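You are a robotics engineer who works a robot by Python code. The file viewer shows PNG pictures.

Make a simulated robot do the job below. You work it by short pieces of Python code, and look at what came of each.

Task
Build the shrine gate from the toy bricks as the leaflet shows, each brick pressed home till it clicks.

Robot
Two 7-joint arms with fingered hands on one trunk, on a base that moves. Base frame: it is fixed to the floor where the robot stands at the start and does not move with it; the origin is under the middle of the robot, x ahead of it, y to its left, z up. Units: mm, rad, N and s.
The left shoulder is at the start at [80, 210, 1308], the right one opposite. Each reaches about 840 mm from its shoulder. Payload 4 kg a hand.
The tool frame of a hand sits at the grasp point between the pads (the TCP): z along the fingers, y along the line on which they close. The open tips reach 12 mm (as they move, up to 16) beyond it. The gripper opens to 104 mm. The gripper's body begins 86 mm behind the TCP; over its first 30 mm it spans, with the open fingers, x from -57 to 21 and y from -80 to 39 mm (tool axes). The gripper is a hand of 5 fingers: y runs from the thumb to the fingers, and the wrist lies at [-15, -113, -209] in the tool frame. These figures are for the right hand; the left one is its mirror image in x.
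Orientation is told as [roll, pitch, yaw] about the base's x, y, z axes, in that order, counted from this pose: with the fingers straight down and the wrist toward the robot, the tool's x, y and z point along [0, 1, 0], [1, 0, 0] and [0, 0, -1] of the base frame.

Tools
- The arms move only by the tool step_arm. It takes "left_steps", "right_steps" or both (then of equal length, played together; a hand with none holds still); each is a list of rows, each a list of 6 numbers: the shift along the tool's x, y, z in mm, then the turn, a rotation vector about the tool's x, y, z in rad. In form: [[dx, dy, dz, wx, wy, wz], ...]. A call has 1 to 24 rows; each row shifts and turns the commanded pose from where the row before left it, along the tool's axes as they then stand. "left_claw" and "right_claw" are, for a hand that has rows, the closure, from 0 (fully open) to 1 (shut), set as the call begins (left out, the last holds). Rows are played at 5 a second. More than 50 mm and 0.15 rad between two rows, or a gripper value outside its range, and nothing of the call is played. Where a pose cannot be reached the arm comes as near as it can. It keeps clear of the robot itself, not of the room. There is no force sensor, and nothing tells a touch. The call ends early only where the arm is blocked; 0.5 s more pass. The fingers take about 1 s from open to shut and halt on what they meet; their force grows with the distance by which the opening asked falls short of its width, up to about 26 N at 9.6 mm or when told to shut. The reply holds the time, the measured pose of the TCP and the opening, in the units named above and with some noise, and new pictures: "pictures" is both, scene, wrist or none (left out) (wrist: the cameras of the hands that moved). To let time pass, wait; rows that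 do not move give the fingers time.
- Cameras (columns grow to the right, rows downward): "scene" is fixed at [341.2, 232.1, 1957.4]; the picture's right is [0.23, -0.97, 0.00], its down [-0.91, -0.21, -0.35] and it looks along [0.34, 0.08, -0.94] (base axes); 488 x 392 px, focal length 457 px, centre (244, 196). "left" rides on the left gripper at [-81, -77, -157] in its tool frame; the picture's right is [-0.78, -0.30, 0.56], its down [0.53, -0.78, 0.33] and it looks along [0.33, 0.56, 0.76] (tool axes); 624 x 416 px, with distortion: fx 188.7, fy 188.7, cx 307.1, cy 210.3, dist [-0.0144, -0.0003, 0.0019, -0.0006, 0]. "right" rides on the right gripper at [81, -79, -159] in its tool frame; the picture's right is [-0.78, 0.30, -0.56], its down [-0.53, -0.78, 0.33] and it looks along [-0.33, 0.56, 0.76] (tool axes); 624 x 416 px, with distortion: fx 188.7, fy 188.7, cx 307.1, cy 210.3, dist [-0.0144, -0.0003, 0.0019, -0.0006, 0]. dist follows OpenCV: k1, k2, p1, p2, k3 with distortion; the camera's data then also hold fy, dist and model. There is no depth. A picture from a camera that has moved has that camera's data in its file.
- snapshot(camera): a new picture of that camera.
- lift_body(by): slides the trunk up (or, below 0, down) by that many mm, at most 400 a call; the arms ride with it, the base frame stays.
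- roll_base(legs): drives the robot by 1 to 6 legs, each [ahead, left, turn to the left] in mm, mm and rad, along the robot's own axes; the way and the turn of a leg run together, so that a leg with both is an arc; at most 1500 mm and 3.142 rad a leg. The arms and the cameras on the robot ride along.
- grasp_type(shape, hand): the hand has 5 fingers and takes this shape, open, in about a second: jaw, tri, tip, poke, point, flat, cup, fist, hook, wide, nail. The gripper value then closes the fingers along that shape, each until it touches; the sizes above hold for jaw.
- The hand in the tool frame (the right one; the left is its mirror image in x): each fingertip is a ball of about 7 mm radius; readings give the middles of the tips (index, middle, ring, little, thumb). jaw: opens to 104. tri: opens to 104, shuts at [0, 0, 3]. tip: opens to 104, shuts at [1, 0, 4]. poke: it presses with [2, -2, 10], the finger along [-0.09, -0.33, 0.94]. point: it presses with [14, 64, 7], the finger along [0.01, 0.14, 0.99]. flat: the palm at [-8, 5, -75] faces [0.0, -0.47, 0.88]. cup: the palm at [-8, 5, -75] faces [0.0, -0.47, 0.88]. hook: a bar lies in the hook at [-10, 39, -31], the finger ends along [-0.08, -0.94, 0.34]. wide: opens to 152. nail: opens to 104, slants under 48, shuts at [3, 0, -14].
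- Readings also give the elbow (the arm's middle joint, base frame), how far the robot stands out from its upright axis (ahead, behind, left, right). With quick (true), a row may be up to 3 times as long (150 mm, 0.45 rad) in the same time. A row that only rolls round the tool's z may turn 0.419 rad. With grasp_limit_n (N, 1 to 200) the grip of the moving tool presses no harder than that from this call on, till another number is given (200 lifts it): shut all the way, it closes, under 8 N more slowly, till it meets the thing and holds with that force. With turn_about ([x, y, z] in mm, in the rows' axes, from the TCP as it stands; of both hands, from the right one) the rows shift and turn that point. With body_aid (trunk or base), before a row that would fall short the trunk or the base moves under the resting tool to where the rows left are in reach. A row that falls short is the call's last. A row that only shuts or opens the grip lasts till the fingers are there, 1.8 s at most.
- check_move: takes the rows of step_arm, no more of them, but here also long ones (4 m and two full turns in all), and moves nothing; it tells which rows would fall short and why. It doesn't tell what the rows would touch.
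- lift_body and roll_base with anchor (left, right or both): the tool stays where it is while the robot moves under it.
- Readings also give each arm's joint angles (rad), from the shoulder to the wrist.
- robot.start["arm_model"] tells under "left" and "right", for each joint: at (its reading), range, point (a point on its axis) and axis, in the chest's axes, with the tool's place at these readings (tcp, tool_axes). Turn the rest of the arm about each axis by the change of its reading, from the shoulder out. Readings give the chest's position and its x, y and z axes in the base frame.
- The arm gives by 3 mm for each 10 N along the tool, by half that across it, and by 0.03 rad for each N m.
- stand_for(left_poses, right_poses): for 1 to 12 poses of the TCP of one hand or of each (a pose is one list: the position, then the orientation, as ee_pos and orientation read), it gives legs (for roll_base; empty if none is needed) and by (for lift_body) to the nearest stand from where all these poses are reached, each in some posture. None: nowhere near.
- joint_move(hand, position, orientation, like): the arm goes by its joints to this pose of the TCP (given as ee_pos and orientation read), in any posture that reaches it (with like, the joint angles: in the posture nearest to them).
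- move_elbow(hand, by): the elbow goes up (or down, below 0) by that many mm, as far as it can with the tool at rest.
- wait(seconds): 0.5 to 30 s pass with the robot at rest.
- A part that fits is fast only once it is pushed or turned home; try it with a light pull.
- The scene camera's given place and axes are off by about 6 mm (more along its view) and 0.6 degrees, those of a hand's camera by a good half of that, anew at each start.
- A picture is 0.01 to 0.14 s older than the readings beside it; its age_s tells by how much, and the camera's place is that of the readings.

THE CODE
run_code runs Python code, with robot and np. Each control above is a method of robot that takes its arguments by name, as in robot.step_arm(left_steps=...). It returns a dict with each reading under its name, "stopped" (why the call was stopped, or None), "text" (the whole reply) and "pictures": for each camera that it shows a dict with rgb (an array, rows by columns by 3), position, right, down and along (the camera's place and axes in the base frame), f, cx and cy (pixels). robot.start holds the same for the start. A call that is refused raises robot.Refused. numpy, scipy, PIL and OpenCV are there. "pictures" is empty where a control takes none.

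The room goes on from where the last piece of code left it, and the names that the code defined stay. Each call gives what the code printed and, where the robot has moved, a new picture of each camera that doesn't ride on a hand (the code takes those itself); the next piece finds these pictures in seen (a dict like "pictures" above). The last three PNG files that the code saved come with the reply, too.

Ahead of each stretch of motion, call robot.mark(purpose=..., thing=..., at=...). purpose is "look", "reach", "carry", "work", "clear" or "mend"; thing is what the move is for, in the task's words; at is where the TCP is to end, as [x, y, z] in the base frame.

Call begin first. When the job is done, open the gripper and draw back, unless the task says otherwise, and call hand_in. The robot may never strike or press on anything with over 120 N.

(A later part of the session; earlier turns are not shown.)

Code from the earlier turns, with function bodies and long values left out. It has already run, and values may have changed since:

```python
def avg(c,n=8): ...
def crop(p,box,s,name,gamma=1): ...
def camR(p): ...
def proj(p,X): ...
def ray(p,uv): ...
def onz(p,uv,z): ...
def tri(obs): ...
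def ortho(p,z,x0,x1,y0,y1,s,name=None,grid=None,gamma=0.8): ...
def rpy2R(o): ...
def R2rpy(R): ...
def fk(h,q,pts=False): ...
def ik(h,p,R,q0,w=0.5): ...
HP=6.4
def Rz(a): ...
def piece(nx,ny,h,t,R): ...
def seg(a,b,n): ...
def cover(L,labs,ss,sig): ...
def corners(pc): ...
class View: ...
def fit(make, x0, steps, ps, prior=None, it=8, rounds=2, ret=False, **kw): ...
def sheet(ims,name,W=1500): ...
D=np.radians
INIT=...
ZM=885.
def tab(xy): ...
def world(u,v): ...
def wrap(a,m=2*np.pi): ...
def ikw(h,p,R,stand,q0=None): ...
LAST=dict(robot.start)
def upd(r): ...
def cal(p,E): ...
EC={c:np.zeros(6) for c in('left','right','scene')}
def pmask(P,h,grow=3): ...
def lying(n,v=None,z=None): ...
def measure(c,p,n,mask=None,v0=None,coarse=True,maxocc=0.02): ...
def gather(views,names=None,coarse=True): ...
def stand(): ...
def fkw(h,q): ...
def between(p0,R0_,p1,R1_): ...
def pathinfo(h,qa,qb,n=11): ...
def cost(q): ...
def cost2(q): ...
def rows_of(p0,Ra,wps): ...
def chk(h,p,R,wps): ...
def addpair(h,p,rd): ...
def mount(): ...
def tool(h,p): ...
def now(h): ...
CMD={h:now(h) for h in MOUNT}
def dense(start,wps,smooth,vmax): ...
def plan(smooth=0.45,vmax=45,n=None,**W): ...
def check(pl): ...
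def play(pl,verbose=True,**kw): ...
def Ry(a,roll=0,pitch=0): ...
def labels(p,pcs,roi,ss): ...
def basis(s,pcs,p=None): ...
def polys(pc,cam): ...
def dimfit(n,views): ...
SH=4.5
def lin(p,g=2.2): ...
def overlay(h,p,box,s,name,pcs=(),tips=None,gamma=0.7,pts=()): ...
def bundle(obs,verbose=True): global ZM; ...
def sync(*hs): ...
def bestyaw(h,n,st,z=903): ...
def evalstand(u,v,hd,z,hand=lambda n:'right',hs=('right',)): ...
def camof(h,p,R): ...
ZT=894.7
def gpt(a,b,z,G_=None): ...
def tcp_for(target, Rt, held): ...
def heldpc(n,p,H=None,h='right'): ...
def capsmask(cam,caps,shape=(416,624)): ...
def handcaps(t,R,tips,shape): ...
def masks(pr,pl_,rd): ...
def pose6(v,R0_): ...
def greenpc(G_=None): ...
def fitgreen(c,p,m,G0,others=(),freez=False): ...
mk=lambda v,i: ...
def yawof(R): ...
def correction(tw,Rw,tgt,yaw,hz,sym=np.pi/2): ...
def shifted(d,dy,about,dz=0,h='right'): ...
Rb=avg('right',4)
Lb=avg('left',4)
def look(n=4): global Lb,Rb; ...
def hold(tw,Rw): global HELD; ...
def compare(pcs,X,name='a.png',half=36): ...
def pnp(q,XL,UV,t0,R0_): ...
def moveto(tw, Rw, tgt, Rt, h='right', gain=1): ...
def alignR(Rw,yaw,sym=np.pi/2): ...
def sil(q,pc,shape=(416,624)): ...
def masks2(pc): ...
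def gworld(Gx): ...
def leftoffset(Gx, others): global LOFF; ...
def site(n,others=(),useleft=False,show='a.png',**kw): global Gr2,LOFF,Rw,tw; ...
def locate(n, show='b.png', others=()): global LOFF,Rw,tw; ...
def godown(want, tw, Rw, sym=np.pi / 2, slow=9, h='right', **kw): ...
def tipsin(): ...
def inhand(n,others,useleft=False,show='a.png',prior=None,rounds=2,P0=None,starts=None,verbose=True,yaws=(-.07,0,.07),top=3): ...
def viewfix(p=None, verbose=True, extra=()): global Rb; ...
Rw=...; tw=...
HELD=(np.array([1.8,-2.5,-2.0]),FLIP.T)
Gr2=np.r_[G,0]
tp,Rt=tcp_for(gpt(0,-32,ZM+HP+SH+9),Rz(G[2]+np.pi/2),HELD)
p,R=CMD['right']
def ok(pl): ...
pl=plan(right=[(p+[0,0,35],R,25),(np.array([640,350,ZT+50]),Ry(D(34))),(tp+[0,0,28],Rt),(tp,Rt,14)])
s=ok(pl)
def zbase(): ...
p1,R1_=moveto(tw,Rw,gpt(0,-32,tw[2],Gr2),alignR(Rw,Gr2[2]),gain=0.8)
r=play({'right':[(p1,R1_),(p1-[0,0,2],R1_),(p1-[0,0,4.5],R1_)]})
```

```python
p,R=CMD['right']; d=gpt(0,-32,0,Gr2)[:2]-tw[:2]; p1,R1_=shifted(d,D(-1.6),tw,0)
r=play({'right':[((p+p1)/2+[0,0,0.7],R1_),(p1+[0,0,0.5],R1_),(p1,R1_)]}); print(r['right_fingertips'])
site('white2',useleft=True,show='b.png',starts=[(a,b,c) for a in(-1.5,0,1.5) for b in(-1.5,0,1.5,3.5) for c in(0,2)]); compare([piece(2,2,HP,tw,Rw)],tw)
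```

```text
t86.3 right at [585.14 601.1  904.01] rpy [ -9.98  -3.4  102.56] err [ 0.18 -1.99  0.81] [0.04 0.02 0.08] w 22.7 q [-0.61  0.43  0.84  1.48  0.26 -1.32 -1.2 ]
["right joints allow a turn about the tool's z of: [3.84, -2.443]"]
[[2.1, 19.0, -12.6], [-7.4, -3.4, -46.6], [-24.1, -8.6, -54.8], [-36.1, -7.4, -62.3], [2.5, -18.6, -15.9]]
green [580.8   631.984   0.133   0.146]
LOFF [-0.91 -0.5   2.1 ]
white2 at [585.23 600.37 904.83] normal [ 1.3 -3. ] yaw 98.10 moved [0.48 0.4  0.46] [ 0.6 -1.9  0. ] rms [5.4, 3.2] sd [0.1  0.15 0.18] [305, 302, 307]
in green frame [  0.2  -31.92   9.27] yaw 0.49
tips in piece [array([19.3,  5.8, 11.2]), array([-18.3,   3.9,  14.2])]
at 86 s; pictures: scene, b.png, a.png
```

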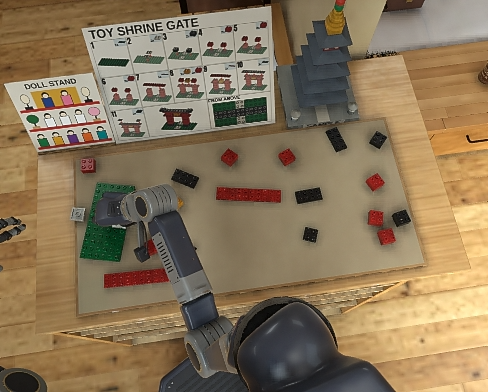

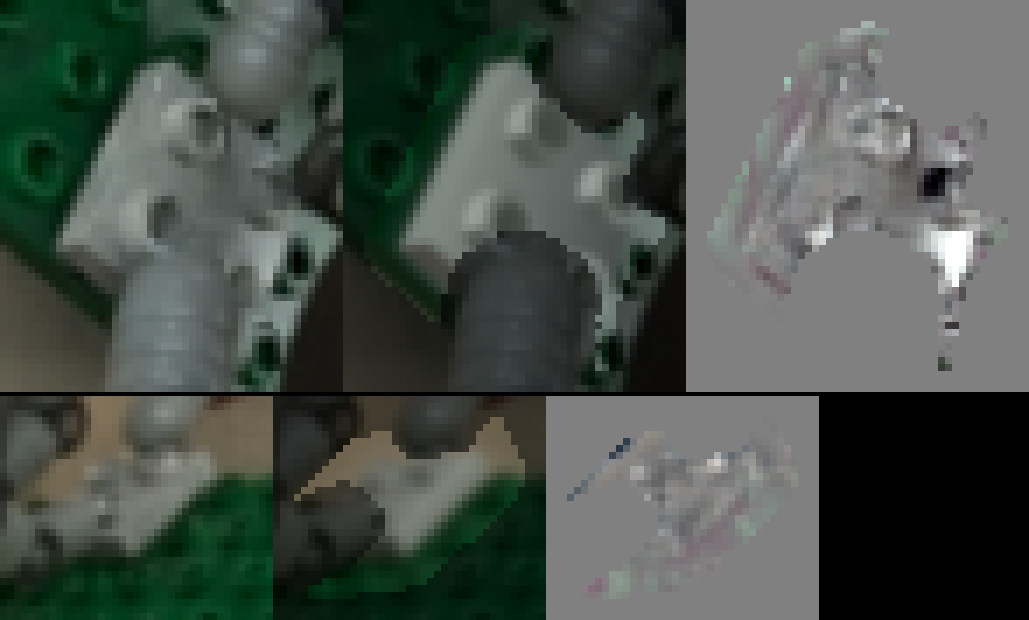

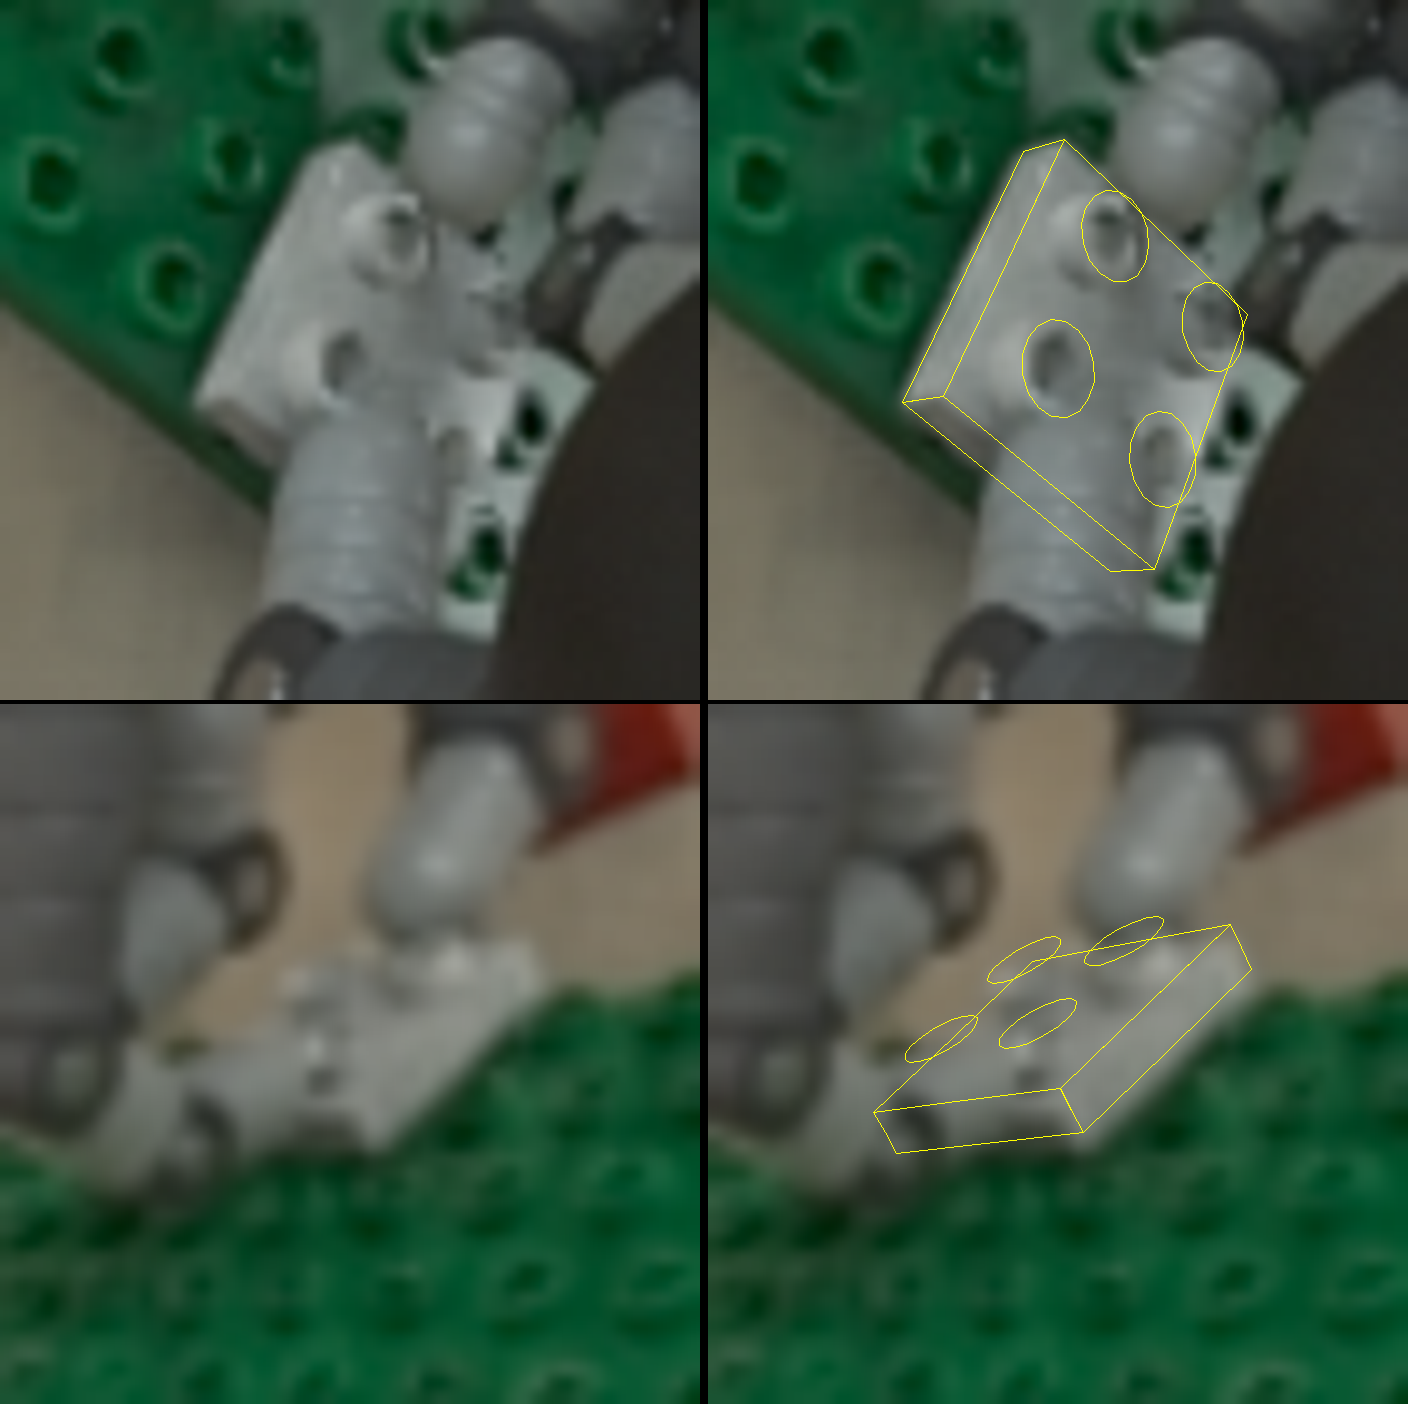

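```python
p,R=CMD['right']
r=play({'right':[(p-[0,0,2.5],R),(p-[0,0,5],R)]}); print(r['right_fingertips'],r['chest position'])
site('white2',useleft=True,show='b.png',starts=[(a,b,c) for a in(-1.5,0,1.5) for b in(-1.5,0,1.5) for c in(0,-2)]); compare([piece(2,2,HP,tw,Rw)],tw)
```

```text
t87.0 right at [586.92 602.34 900.42] rpy [-10.15  -3.47 102.5 ] err [ 1.95 -0.75  2.22] [ 0.14 -0.14  0.02] w 23.1 q [-0.61  0.42  0.84  1.47  0.26 -1.31 -1.21]
["right joints allow a turn about the tool's z of: [3.665, -2.443]"]
[[2.1, 19.0, -12.6], [-7.4, -3.4, -46.6], [-24.1, -8.6, -54.8], [-36.1, -7.4, -62.3], [2.5, -18.6, -15.9]] [152.4, 256.5, 1308.6]
green [581.912 632.627   0.132  -0.556]
LOFF [-0.12  1.02 -1.26]
white2 at [586.59 601.46 902.83] normal [ 0.9 -4.6] yaw 98.10 moved [-0.41 -0.15  1.59] [ 1.5 -0.3  0. ] rms [7.1, 4.6] sd [0.13 0.16 0.17] [330, 326, 343]
in green frame [  0.54 -31.51   7.98] yaw 0.55
tips in piece [array([19.5,  5.3,  9.2]), array([-18. ,   3.3,  13.2])]
at 87 s; pictures: scene, b.png, a.png
```

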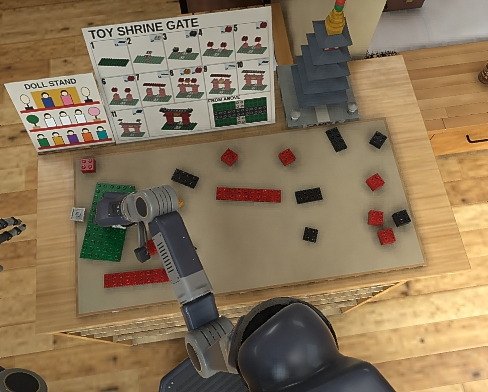

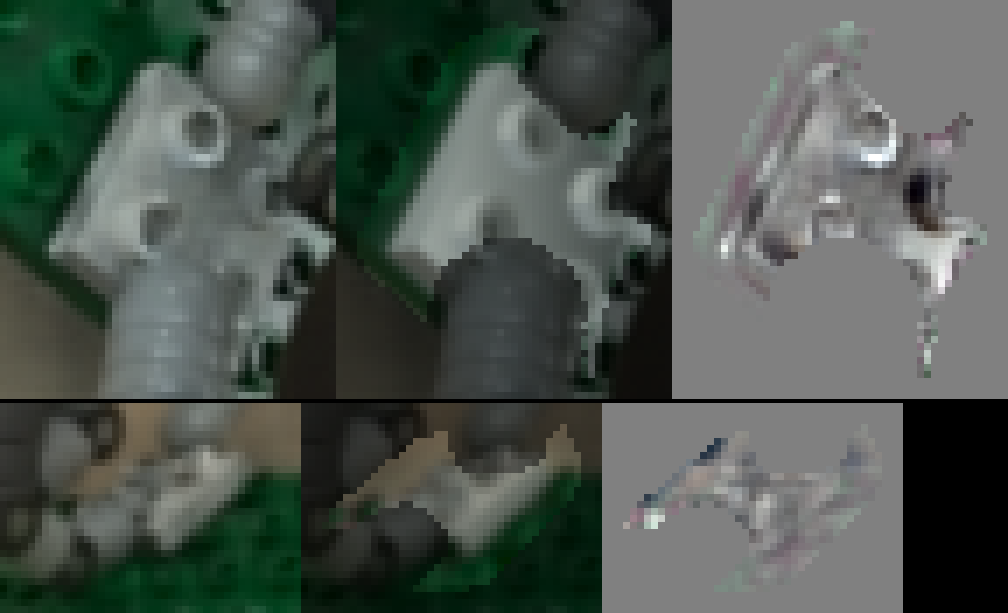

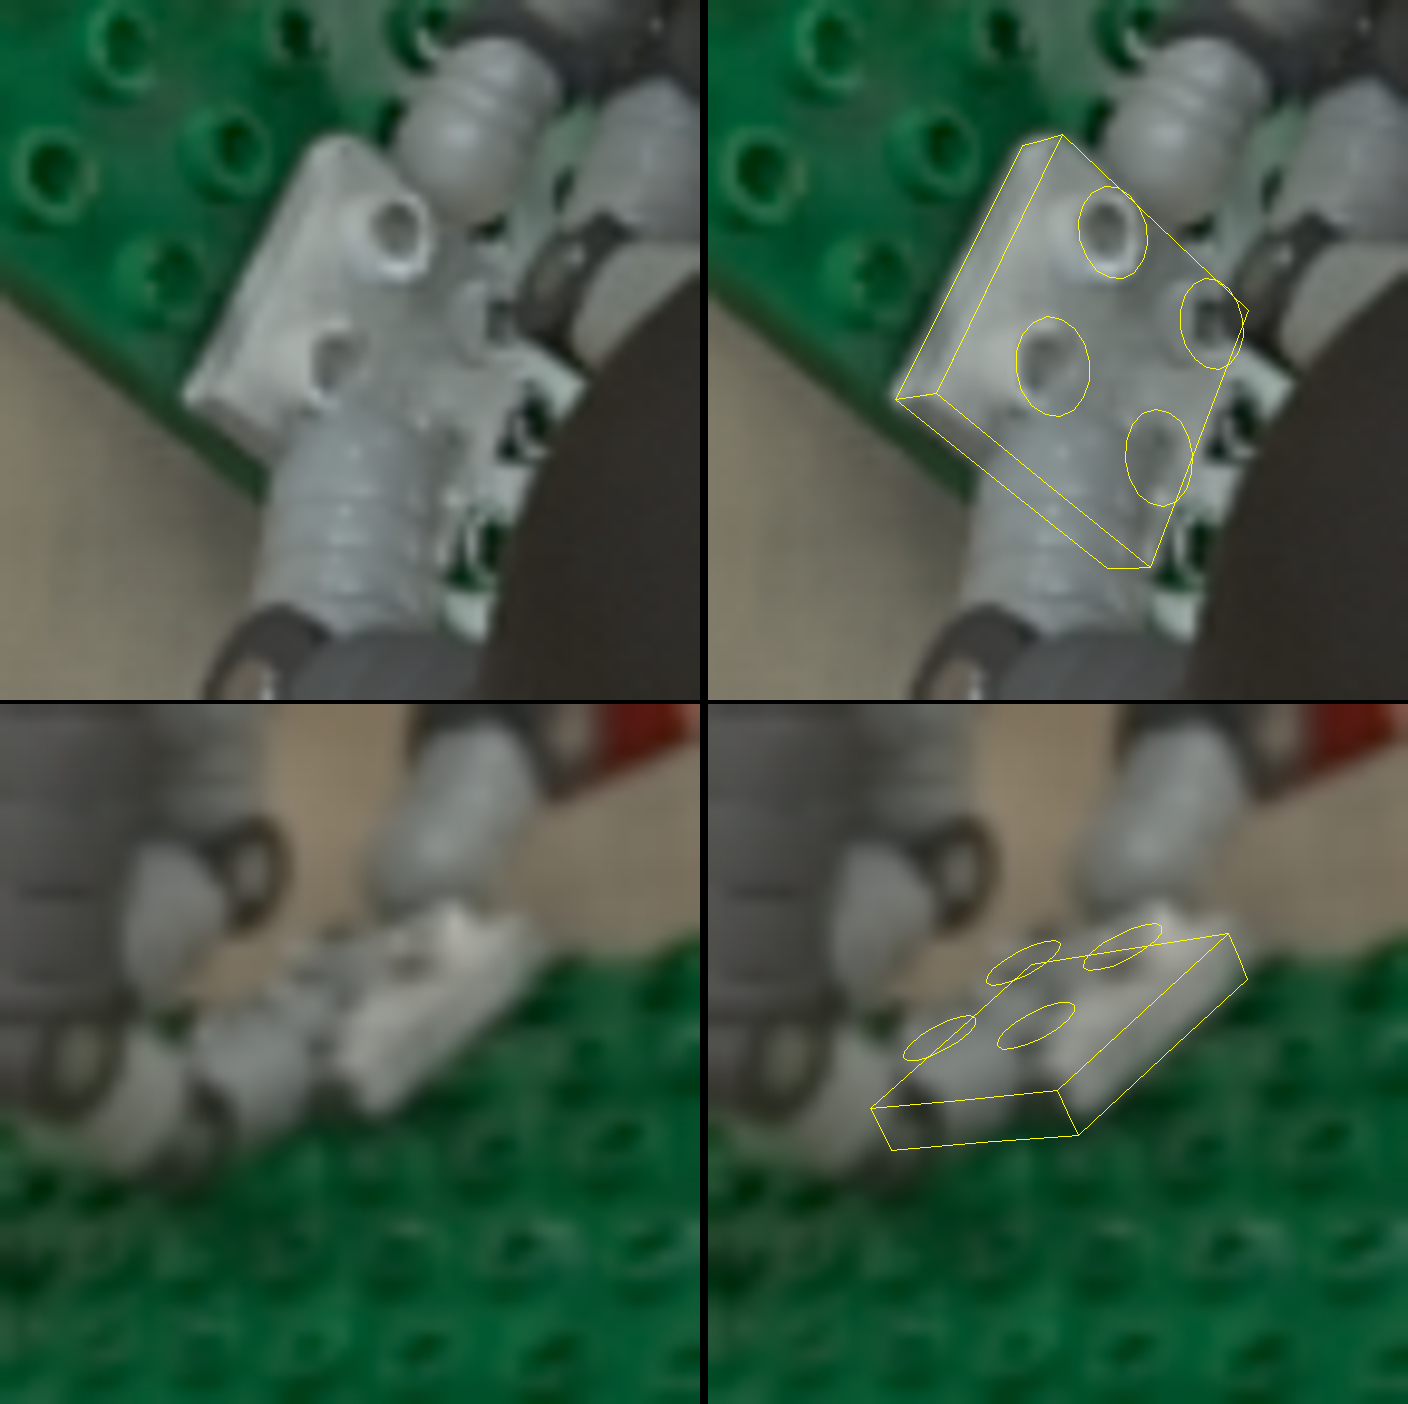

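```python
p,R=CMD['right']; a=now('right')[0]; Rt=Ry(Gr2[2]+np.pi/2)
tgt=gpt(0,-32,zbase()+HP+9,Gr2)-Rt@[3,-1,0]; p1=p+(tgt-a)+[0,0,2]
pl=plan(right=[(p+[0,0,9],R,5),(p1,Rt,10)],smooth=0.25); pl['right']=[(p+[0,0,1.5],R)]+pl['right']
r=play(pl,right_claw=0.62); print(r['right_fingertips'])
def seat(n,a,b,z,yaw=0,others=(),useleft=True,pic='a.png',**kw):
    global HELD
    p=robot.snapshot(camera='right')['pictures']['right']; t,R=tool('right',p)
    HELD=(R.T@(gpt(a,b,ZM+Gr2[3]+z,Gr2)-t),R.T@Rz(Gr2[2]+yaw))
    kw.setdefault('starts',[(0,0,c) for c in(0,-2,-4)]); kw.setdefault('yaws',(0,))
    site(n,others,useleft=useleft,show='b.png',**kw)
    tg=piece(*INIT[n][:3],gpt(a,b,ZM+Gr2[3]+z,Gr2),Rz(Gr2[2]+yaw)); compare([tg],tg['t'],pic,half=36 if INIT[n][0]<10 else 80)
seat('white2',0,-32,HP)
```

```text
t88.7 right at [587.32 602.05 917.72] rpy [-0.13  0.04 97.4 ] err [ 0.32 -0.99  1.28] [-0.03 -0.13 -0.15] w 40.7 q [-0.53  0.56  0.83  1.4   0.16 -1.47 -1.08]
["right joints allow a turn about the tool's z of: [3.316, -1.745]"]
[[2.6, 27.0, -14.1], [-7.4, -3.4, -46.6], [-24.1, -8.6, -54.8], [-36.1, -7.4, -62.3], [0.8, -28.1, -14.6]]
green [580.61  632.385   0.133   0.865]
LOFF [-0.48  0.22  2.92]
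white2 at [585.02 600.61 905.47] normal [-1.1 -6.4] yaw 7.97 moved [-1.1  -0.3   4.21] [ 6.4 -1.1  0.4] rms [7.2, 4.2] sd [0.1  0.11 0.14] [415, 414, 411]
in green frame [  0.17 -32.08   9.19] yaw 0.37
tips in piece [array([ 1. , 30.8, 23.1]), array([  2.3, -23.9,  29.6])]
at 89 s; pictures: scene, b.png, a.png
```

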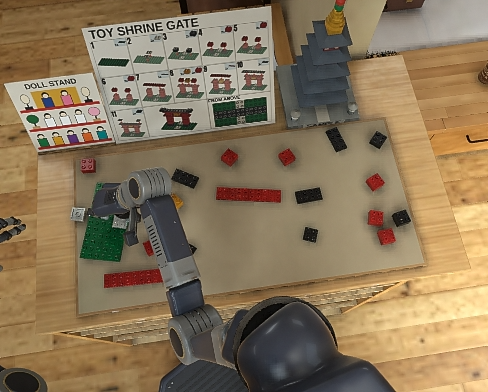

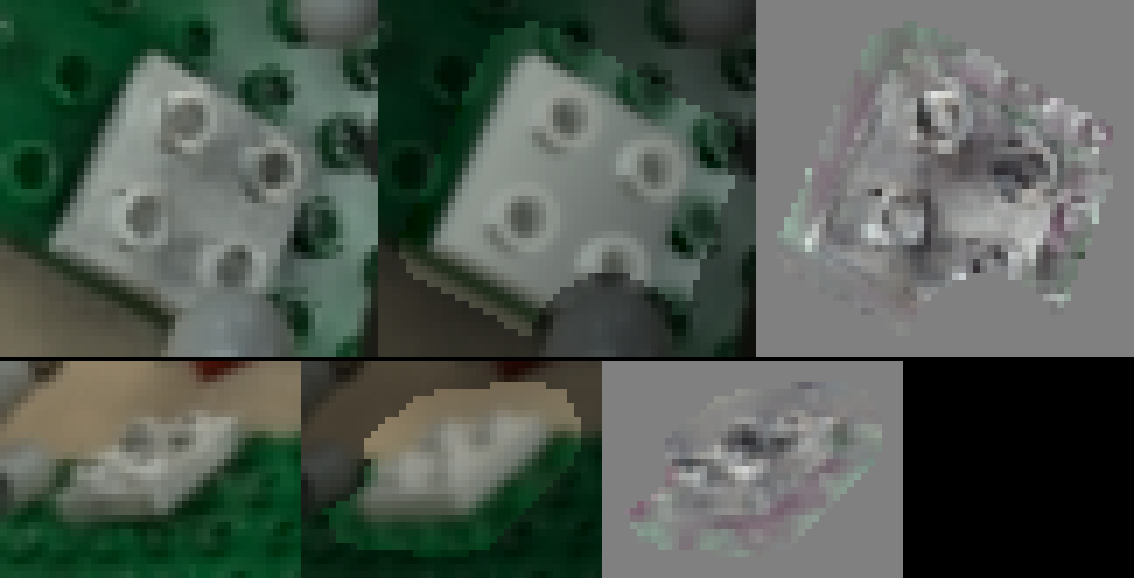

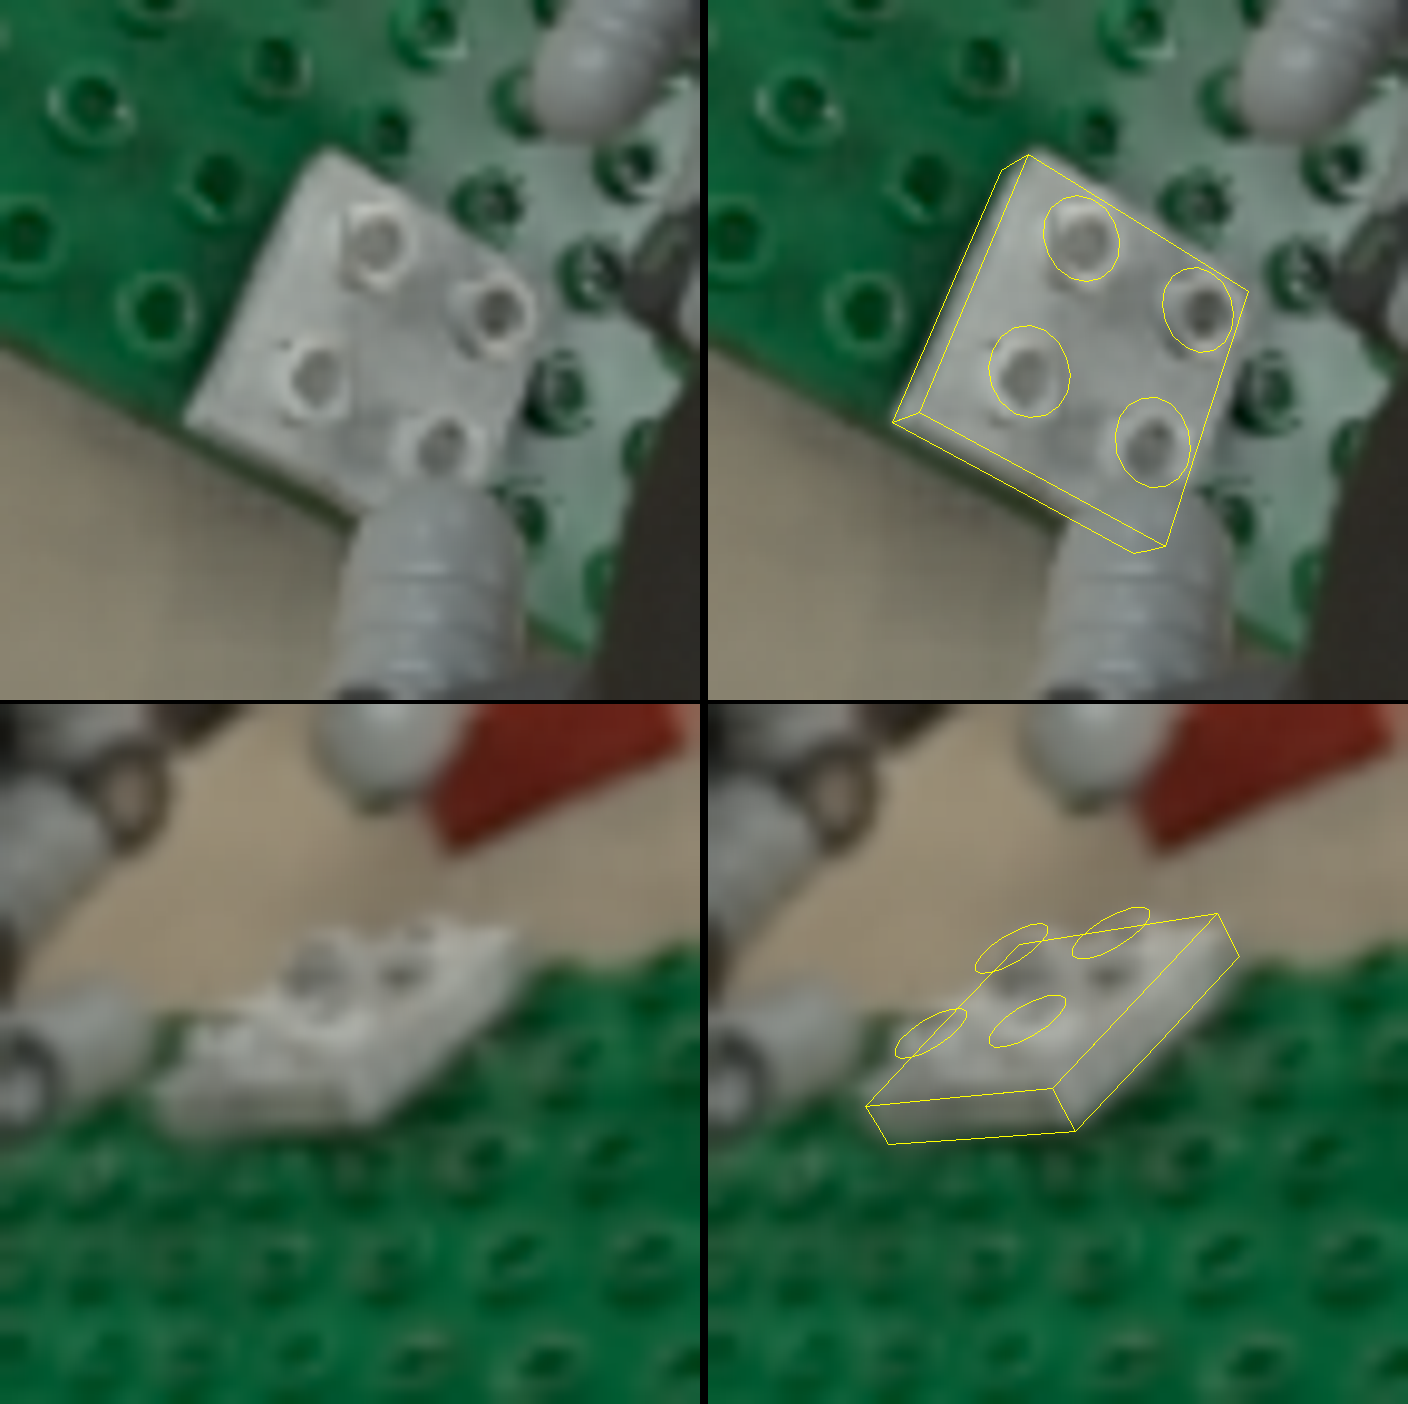

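```python
Lpre=Lb
p,R=CMD['right']; a,Ra=now('right'); tgt=gpt(0,-30.5,zbase()+5,Gr2)-Ra@[3,0,0]; p1=p+(tgt-a)
r=play({'right':[(np.r_[p1[:2],p[2]],R),(np.r_[p1[:2],p[2]-2],R),(p1+[0,0,4],R),(p1,R),(p1-[0,0,3],R),(p1-[0,0,6],R),(p1-[0,0,9],R)]},right_claw=1.0,grasp_limit_n=200); print(r['right_fingertips'],r['chest position'])
look(); tg=piece(2,2,HP,gpt(0,-32,zbase(),Gr2),Rz(Gr2[2])); compare([tg],tg['t'])
Gx,_=fitgreen('right',Rb,masks2(tg)[0],Gr2[:3],[tg],True); print(Gx)
t,R_=tool('right',Rb); print([(Rz(-Gx[2])@(t+R_@np.array(LAST['right_fingertips'][k])-gworld(Gx)['t'])).round(1) for k in(0,4)])
```

```text
t92.2 right at [588.57 603.14 900.33] rpy [-0.09 -0.07 97.55] err [ 1.27 -0.39  2.93] [ 0.08 -0.08 -0.  ] w 0.0 q [-0.53  0.54  0.83  1.36  0.18 -1.42 -1.09]
["right joints allow a turn about the tool's z of: [3.142, -1.745]"]
[[5.1, 1.3, -16.5], [-8.1, -3.6, -49.4], [-25.3, -7.7, -57.9], [-36.2, -8.1, -64.1], [1.2, -4.3, -16.1]] [152.0, 257.5, 1308.7]
[583.50980149 631.5997877    0.13195328  -1.00319068]
[array([ -3.9, -27.6,  22.4]), array([  0. , -33.2,  22. ])]
at 92 s; pictures: scene, a.png
```

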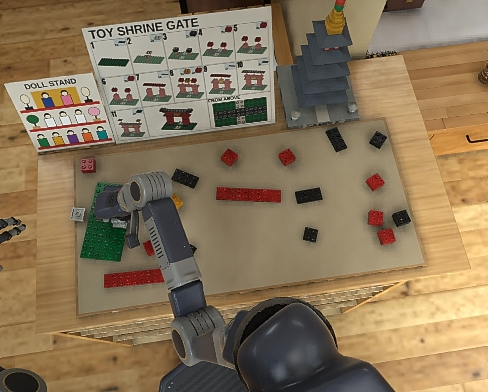

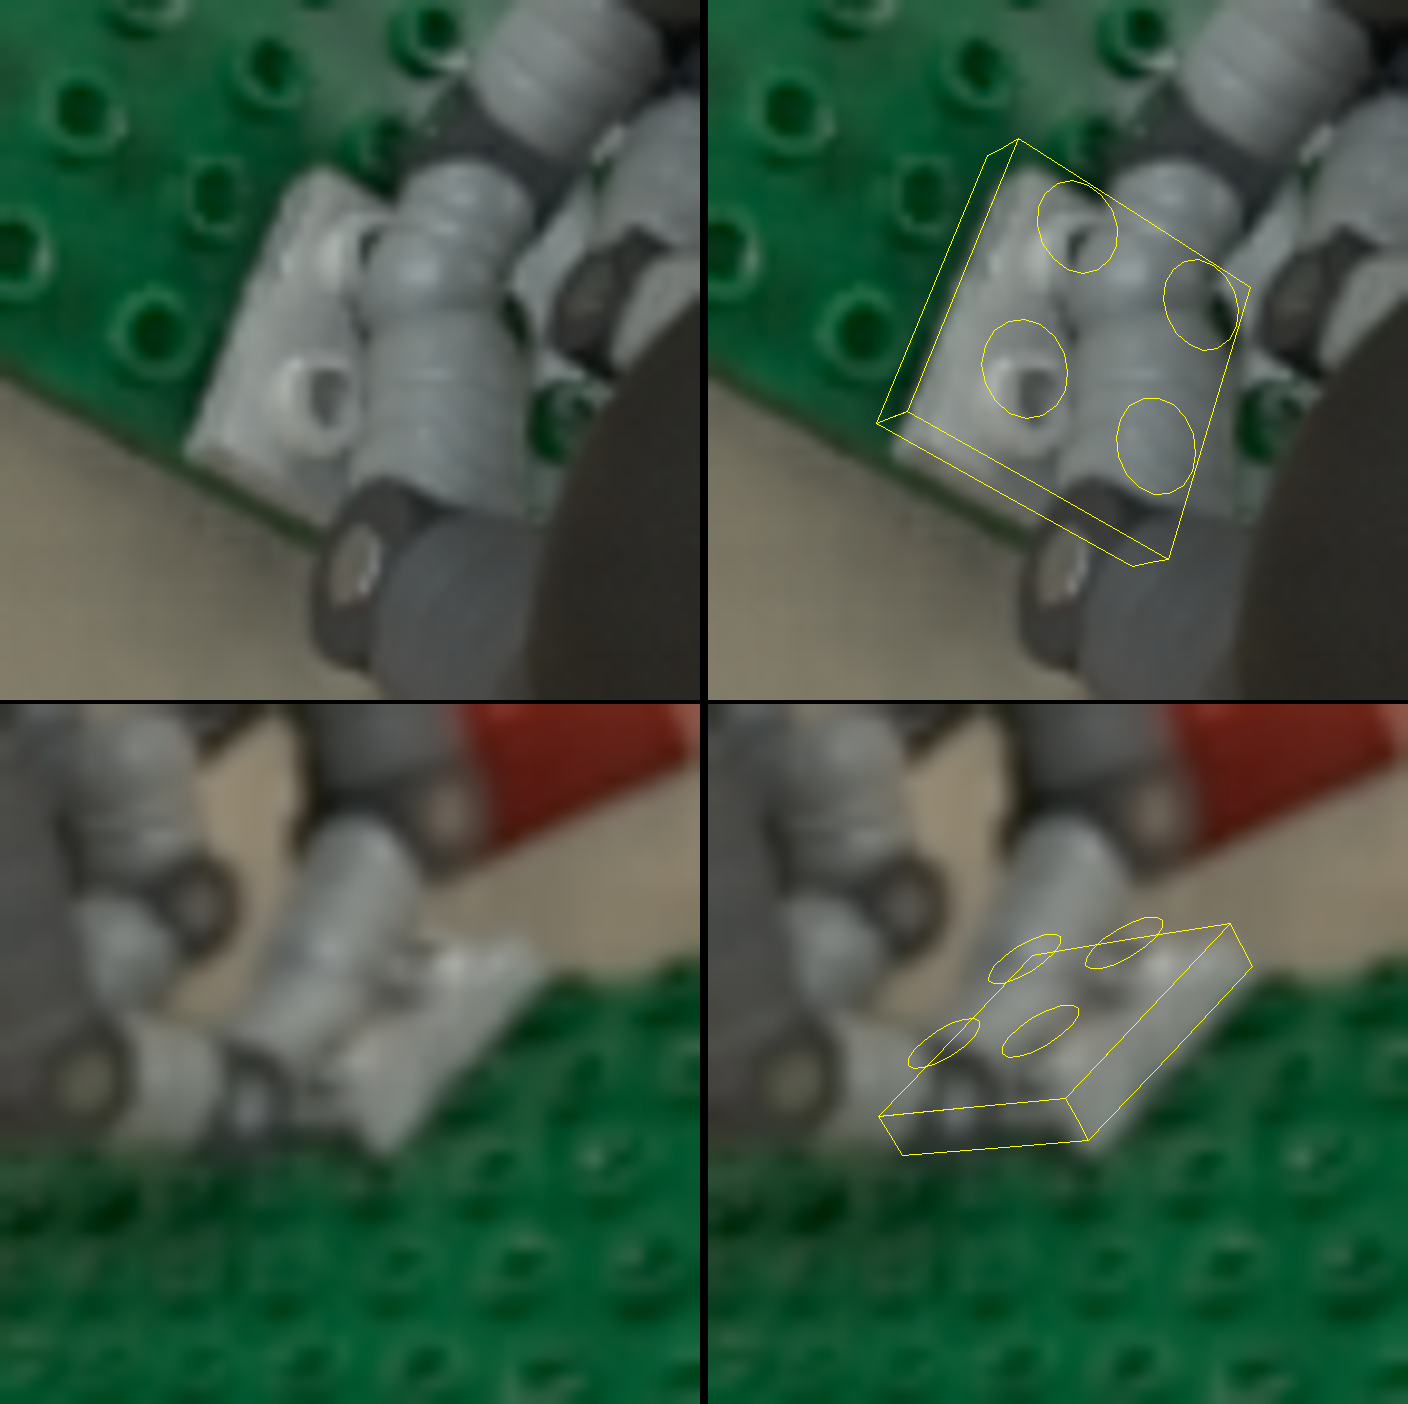

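```python
p,R=CMD['right']
r=play({'right':[(p-[0,0,3],R),(p-[0,0,6],R)]}); print(r['right_fingertips'],r['chest position'])
look(2); Gx,_=fitgreen('right',Rb,masks2(tg)[0],Gx[:3],[tg],True); print(Gx)
t,R_=tool('right',Rb); print([(Rz(-Gx[2])@(t+R_@np.array(LAST['right_fingertips'][k])-gworld(Gx)['t'])).round(1) for k in(0,4)])
r=play({'right':[(p+[0,0,z],R) for z in(2,12,24,30)]}); print(r['right_fingertips'])
Gr2=Gx; seat('white2',0,-32,HP)
```

```text
t93.1 right at [585.13 605.83 896.71] rpy [-0.18 -0.18 97.51] err [-2.17  2.29  5.31] [ 0.21 -0.16 -0.04] w 0.0 q [-0.53  0.53  0.83  1.35  0.18 -1.4  -1.09]
["right joints allow a turn about the tool's z of: [3.142, -1.571]"]
[[6.7, -8.0, -21.1], [-7.7, -3.1, -52.6], [-25.2, -6.6, -59.3], [-35.7, -7.0, -65.4], [-2.0, 5.8, -20.8]] [150.0, 257.9, 1308.3]
[584.49300325 632.467446     0.13488787  -0.53832712]
[array([ -9.8, -34.5,  22.9]), array([ -1. , -20.8,  22.7])]
t94.4 right at [588.37 604.36 928.71] rpy [-0.07  0.06 97.47] err [1.07 0.83 1.31] [-0.05 -0.08 -0.08] w 0.0 q [-0.54  0.58  0.83  1.42  0.14 -1.5  -1.07]
["right joints allow a turn about the tool's z of: [3.316, -1.92]"]
[[5.3, -1.2, -17.2], [-9.2, -4.4, -48.6], [-24.9, -6.8, -57.1], [-35.7, -7.5, -62.7], [-2.8, -0.7, -17.4]]
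green [583.993 633.336   0.176  -0.001]
LOFF [-0.67 -0.7   0.53]
white2 at [589.67 601.51 902.38] normal [-0.9  0.6] yaw 9.99 moved [0.78 0.67 1.32] [-0.6 -0.9  2.3] rms [6.8, 3.7] sd [0.09 0.1  0.1 ] [330, 331, 332]
in green frame [  0.03 -32.33   6.97] yaw -0.08
tips in piece [array([-5.8,  1.5, 43.6]), array([ 2.4,  1.7, 43.7])]
at 97 s; pictures: scene, b.png, a.png
```

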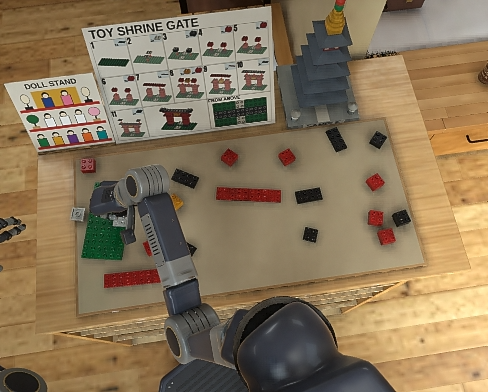

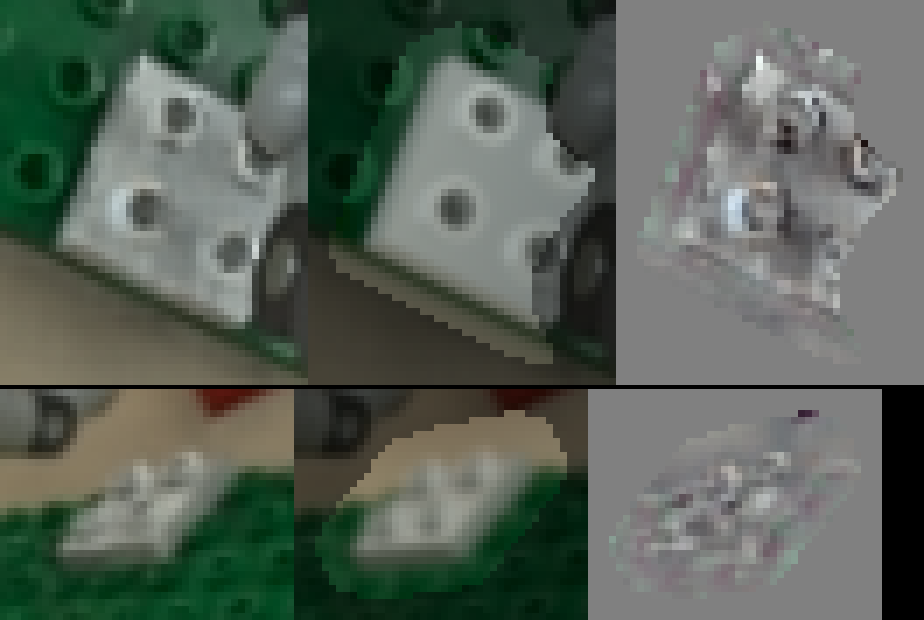

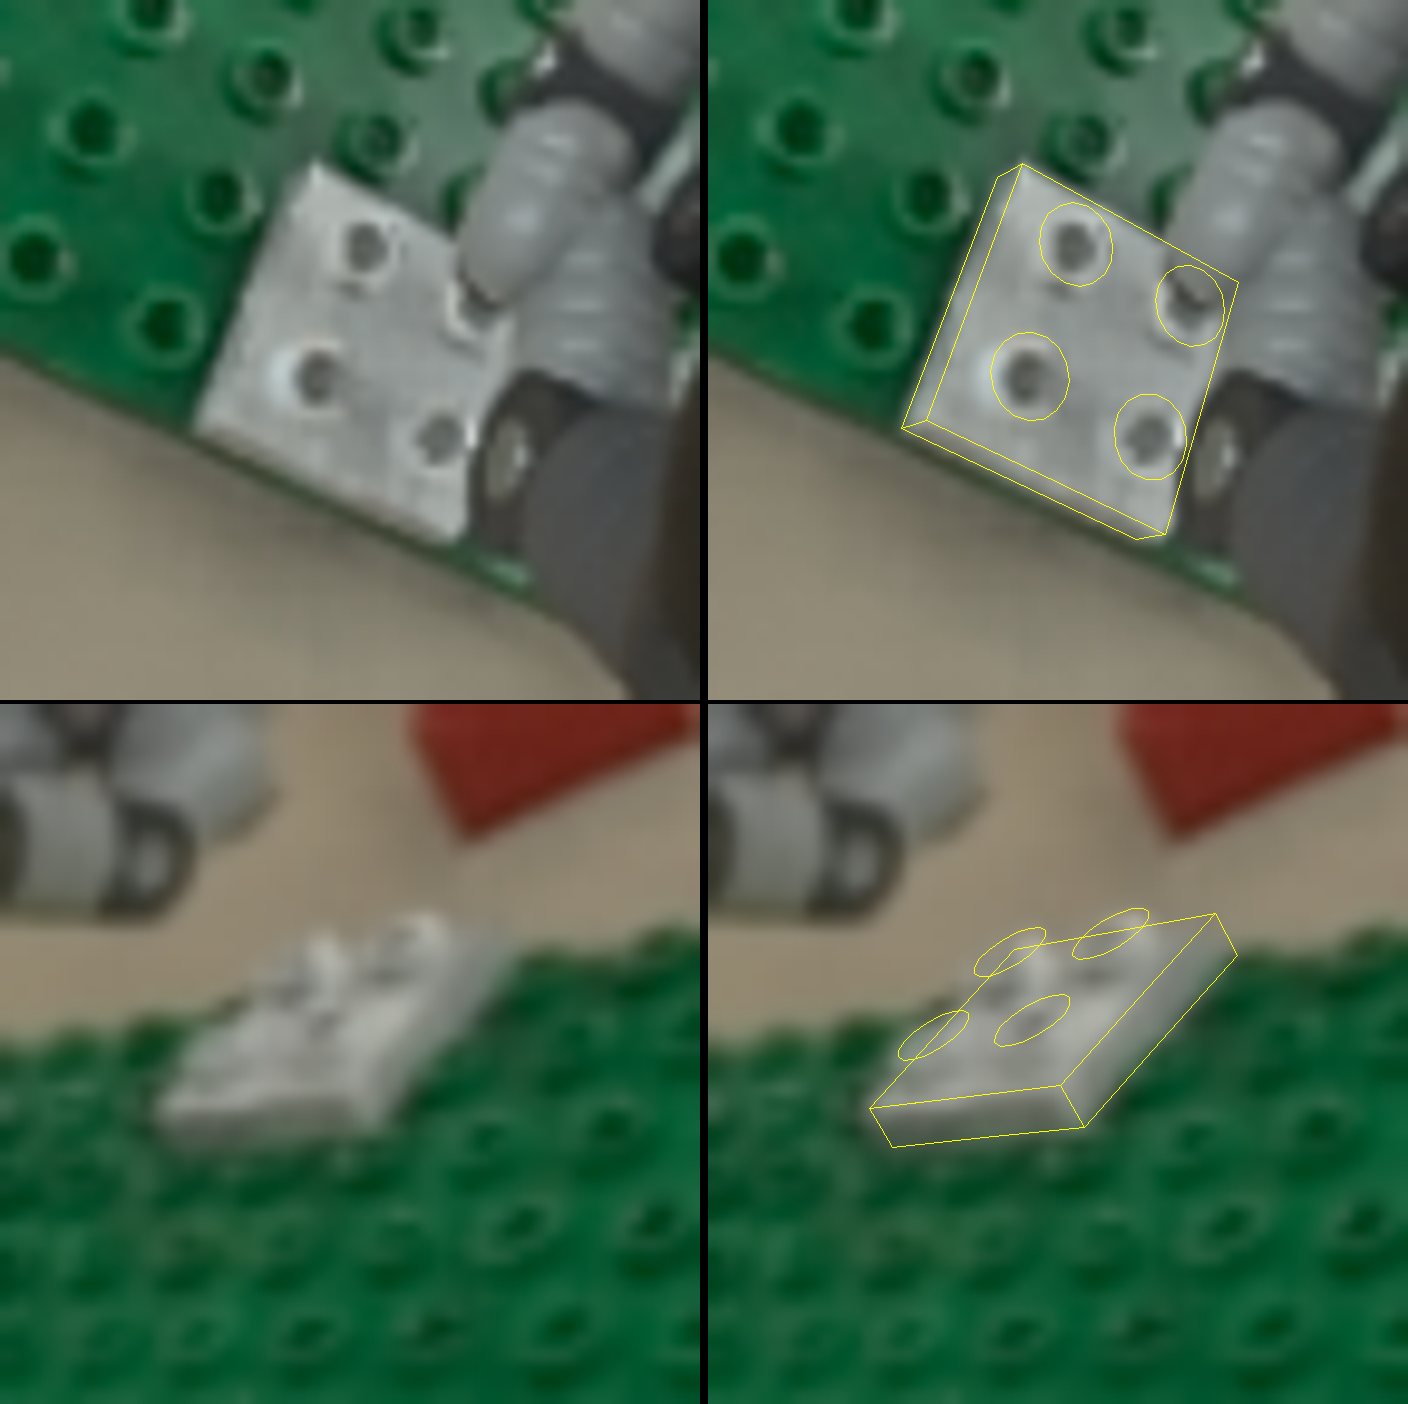

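```python
S4=avg('scene',6)
sheet([overlay('right',Rb,(130,90,350,310),4,None),overlay('left',Lb,(310,130,430,230),5,None)],'a.png'); ortho(cal(S4,EC['scene']),900,400,800,450,850,3,'b.png',50);
```

```text
at 100 s; pictures: a.png, b.png
```

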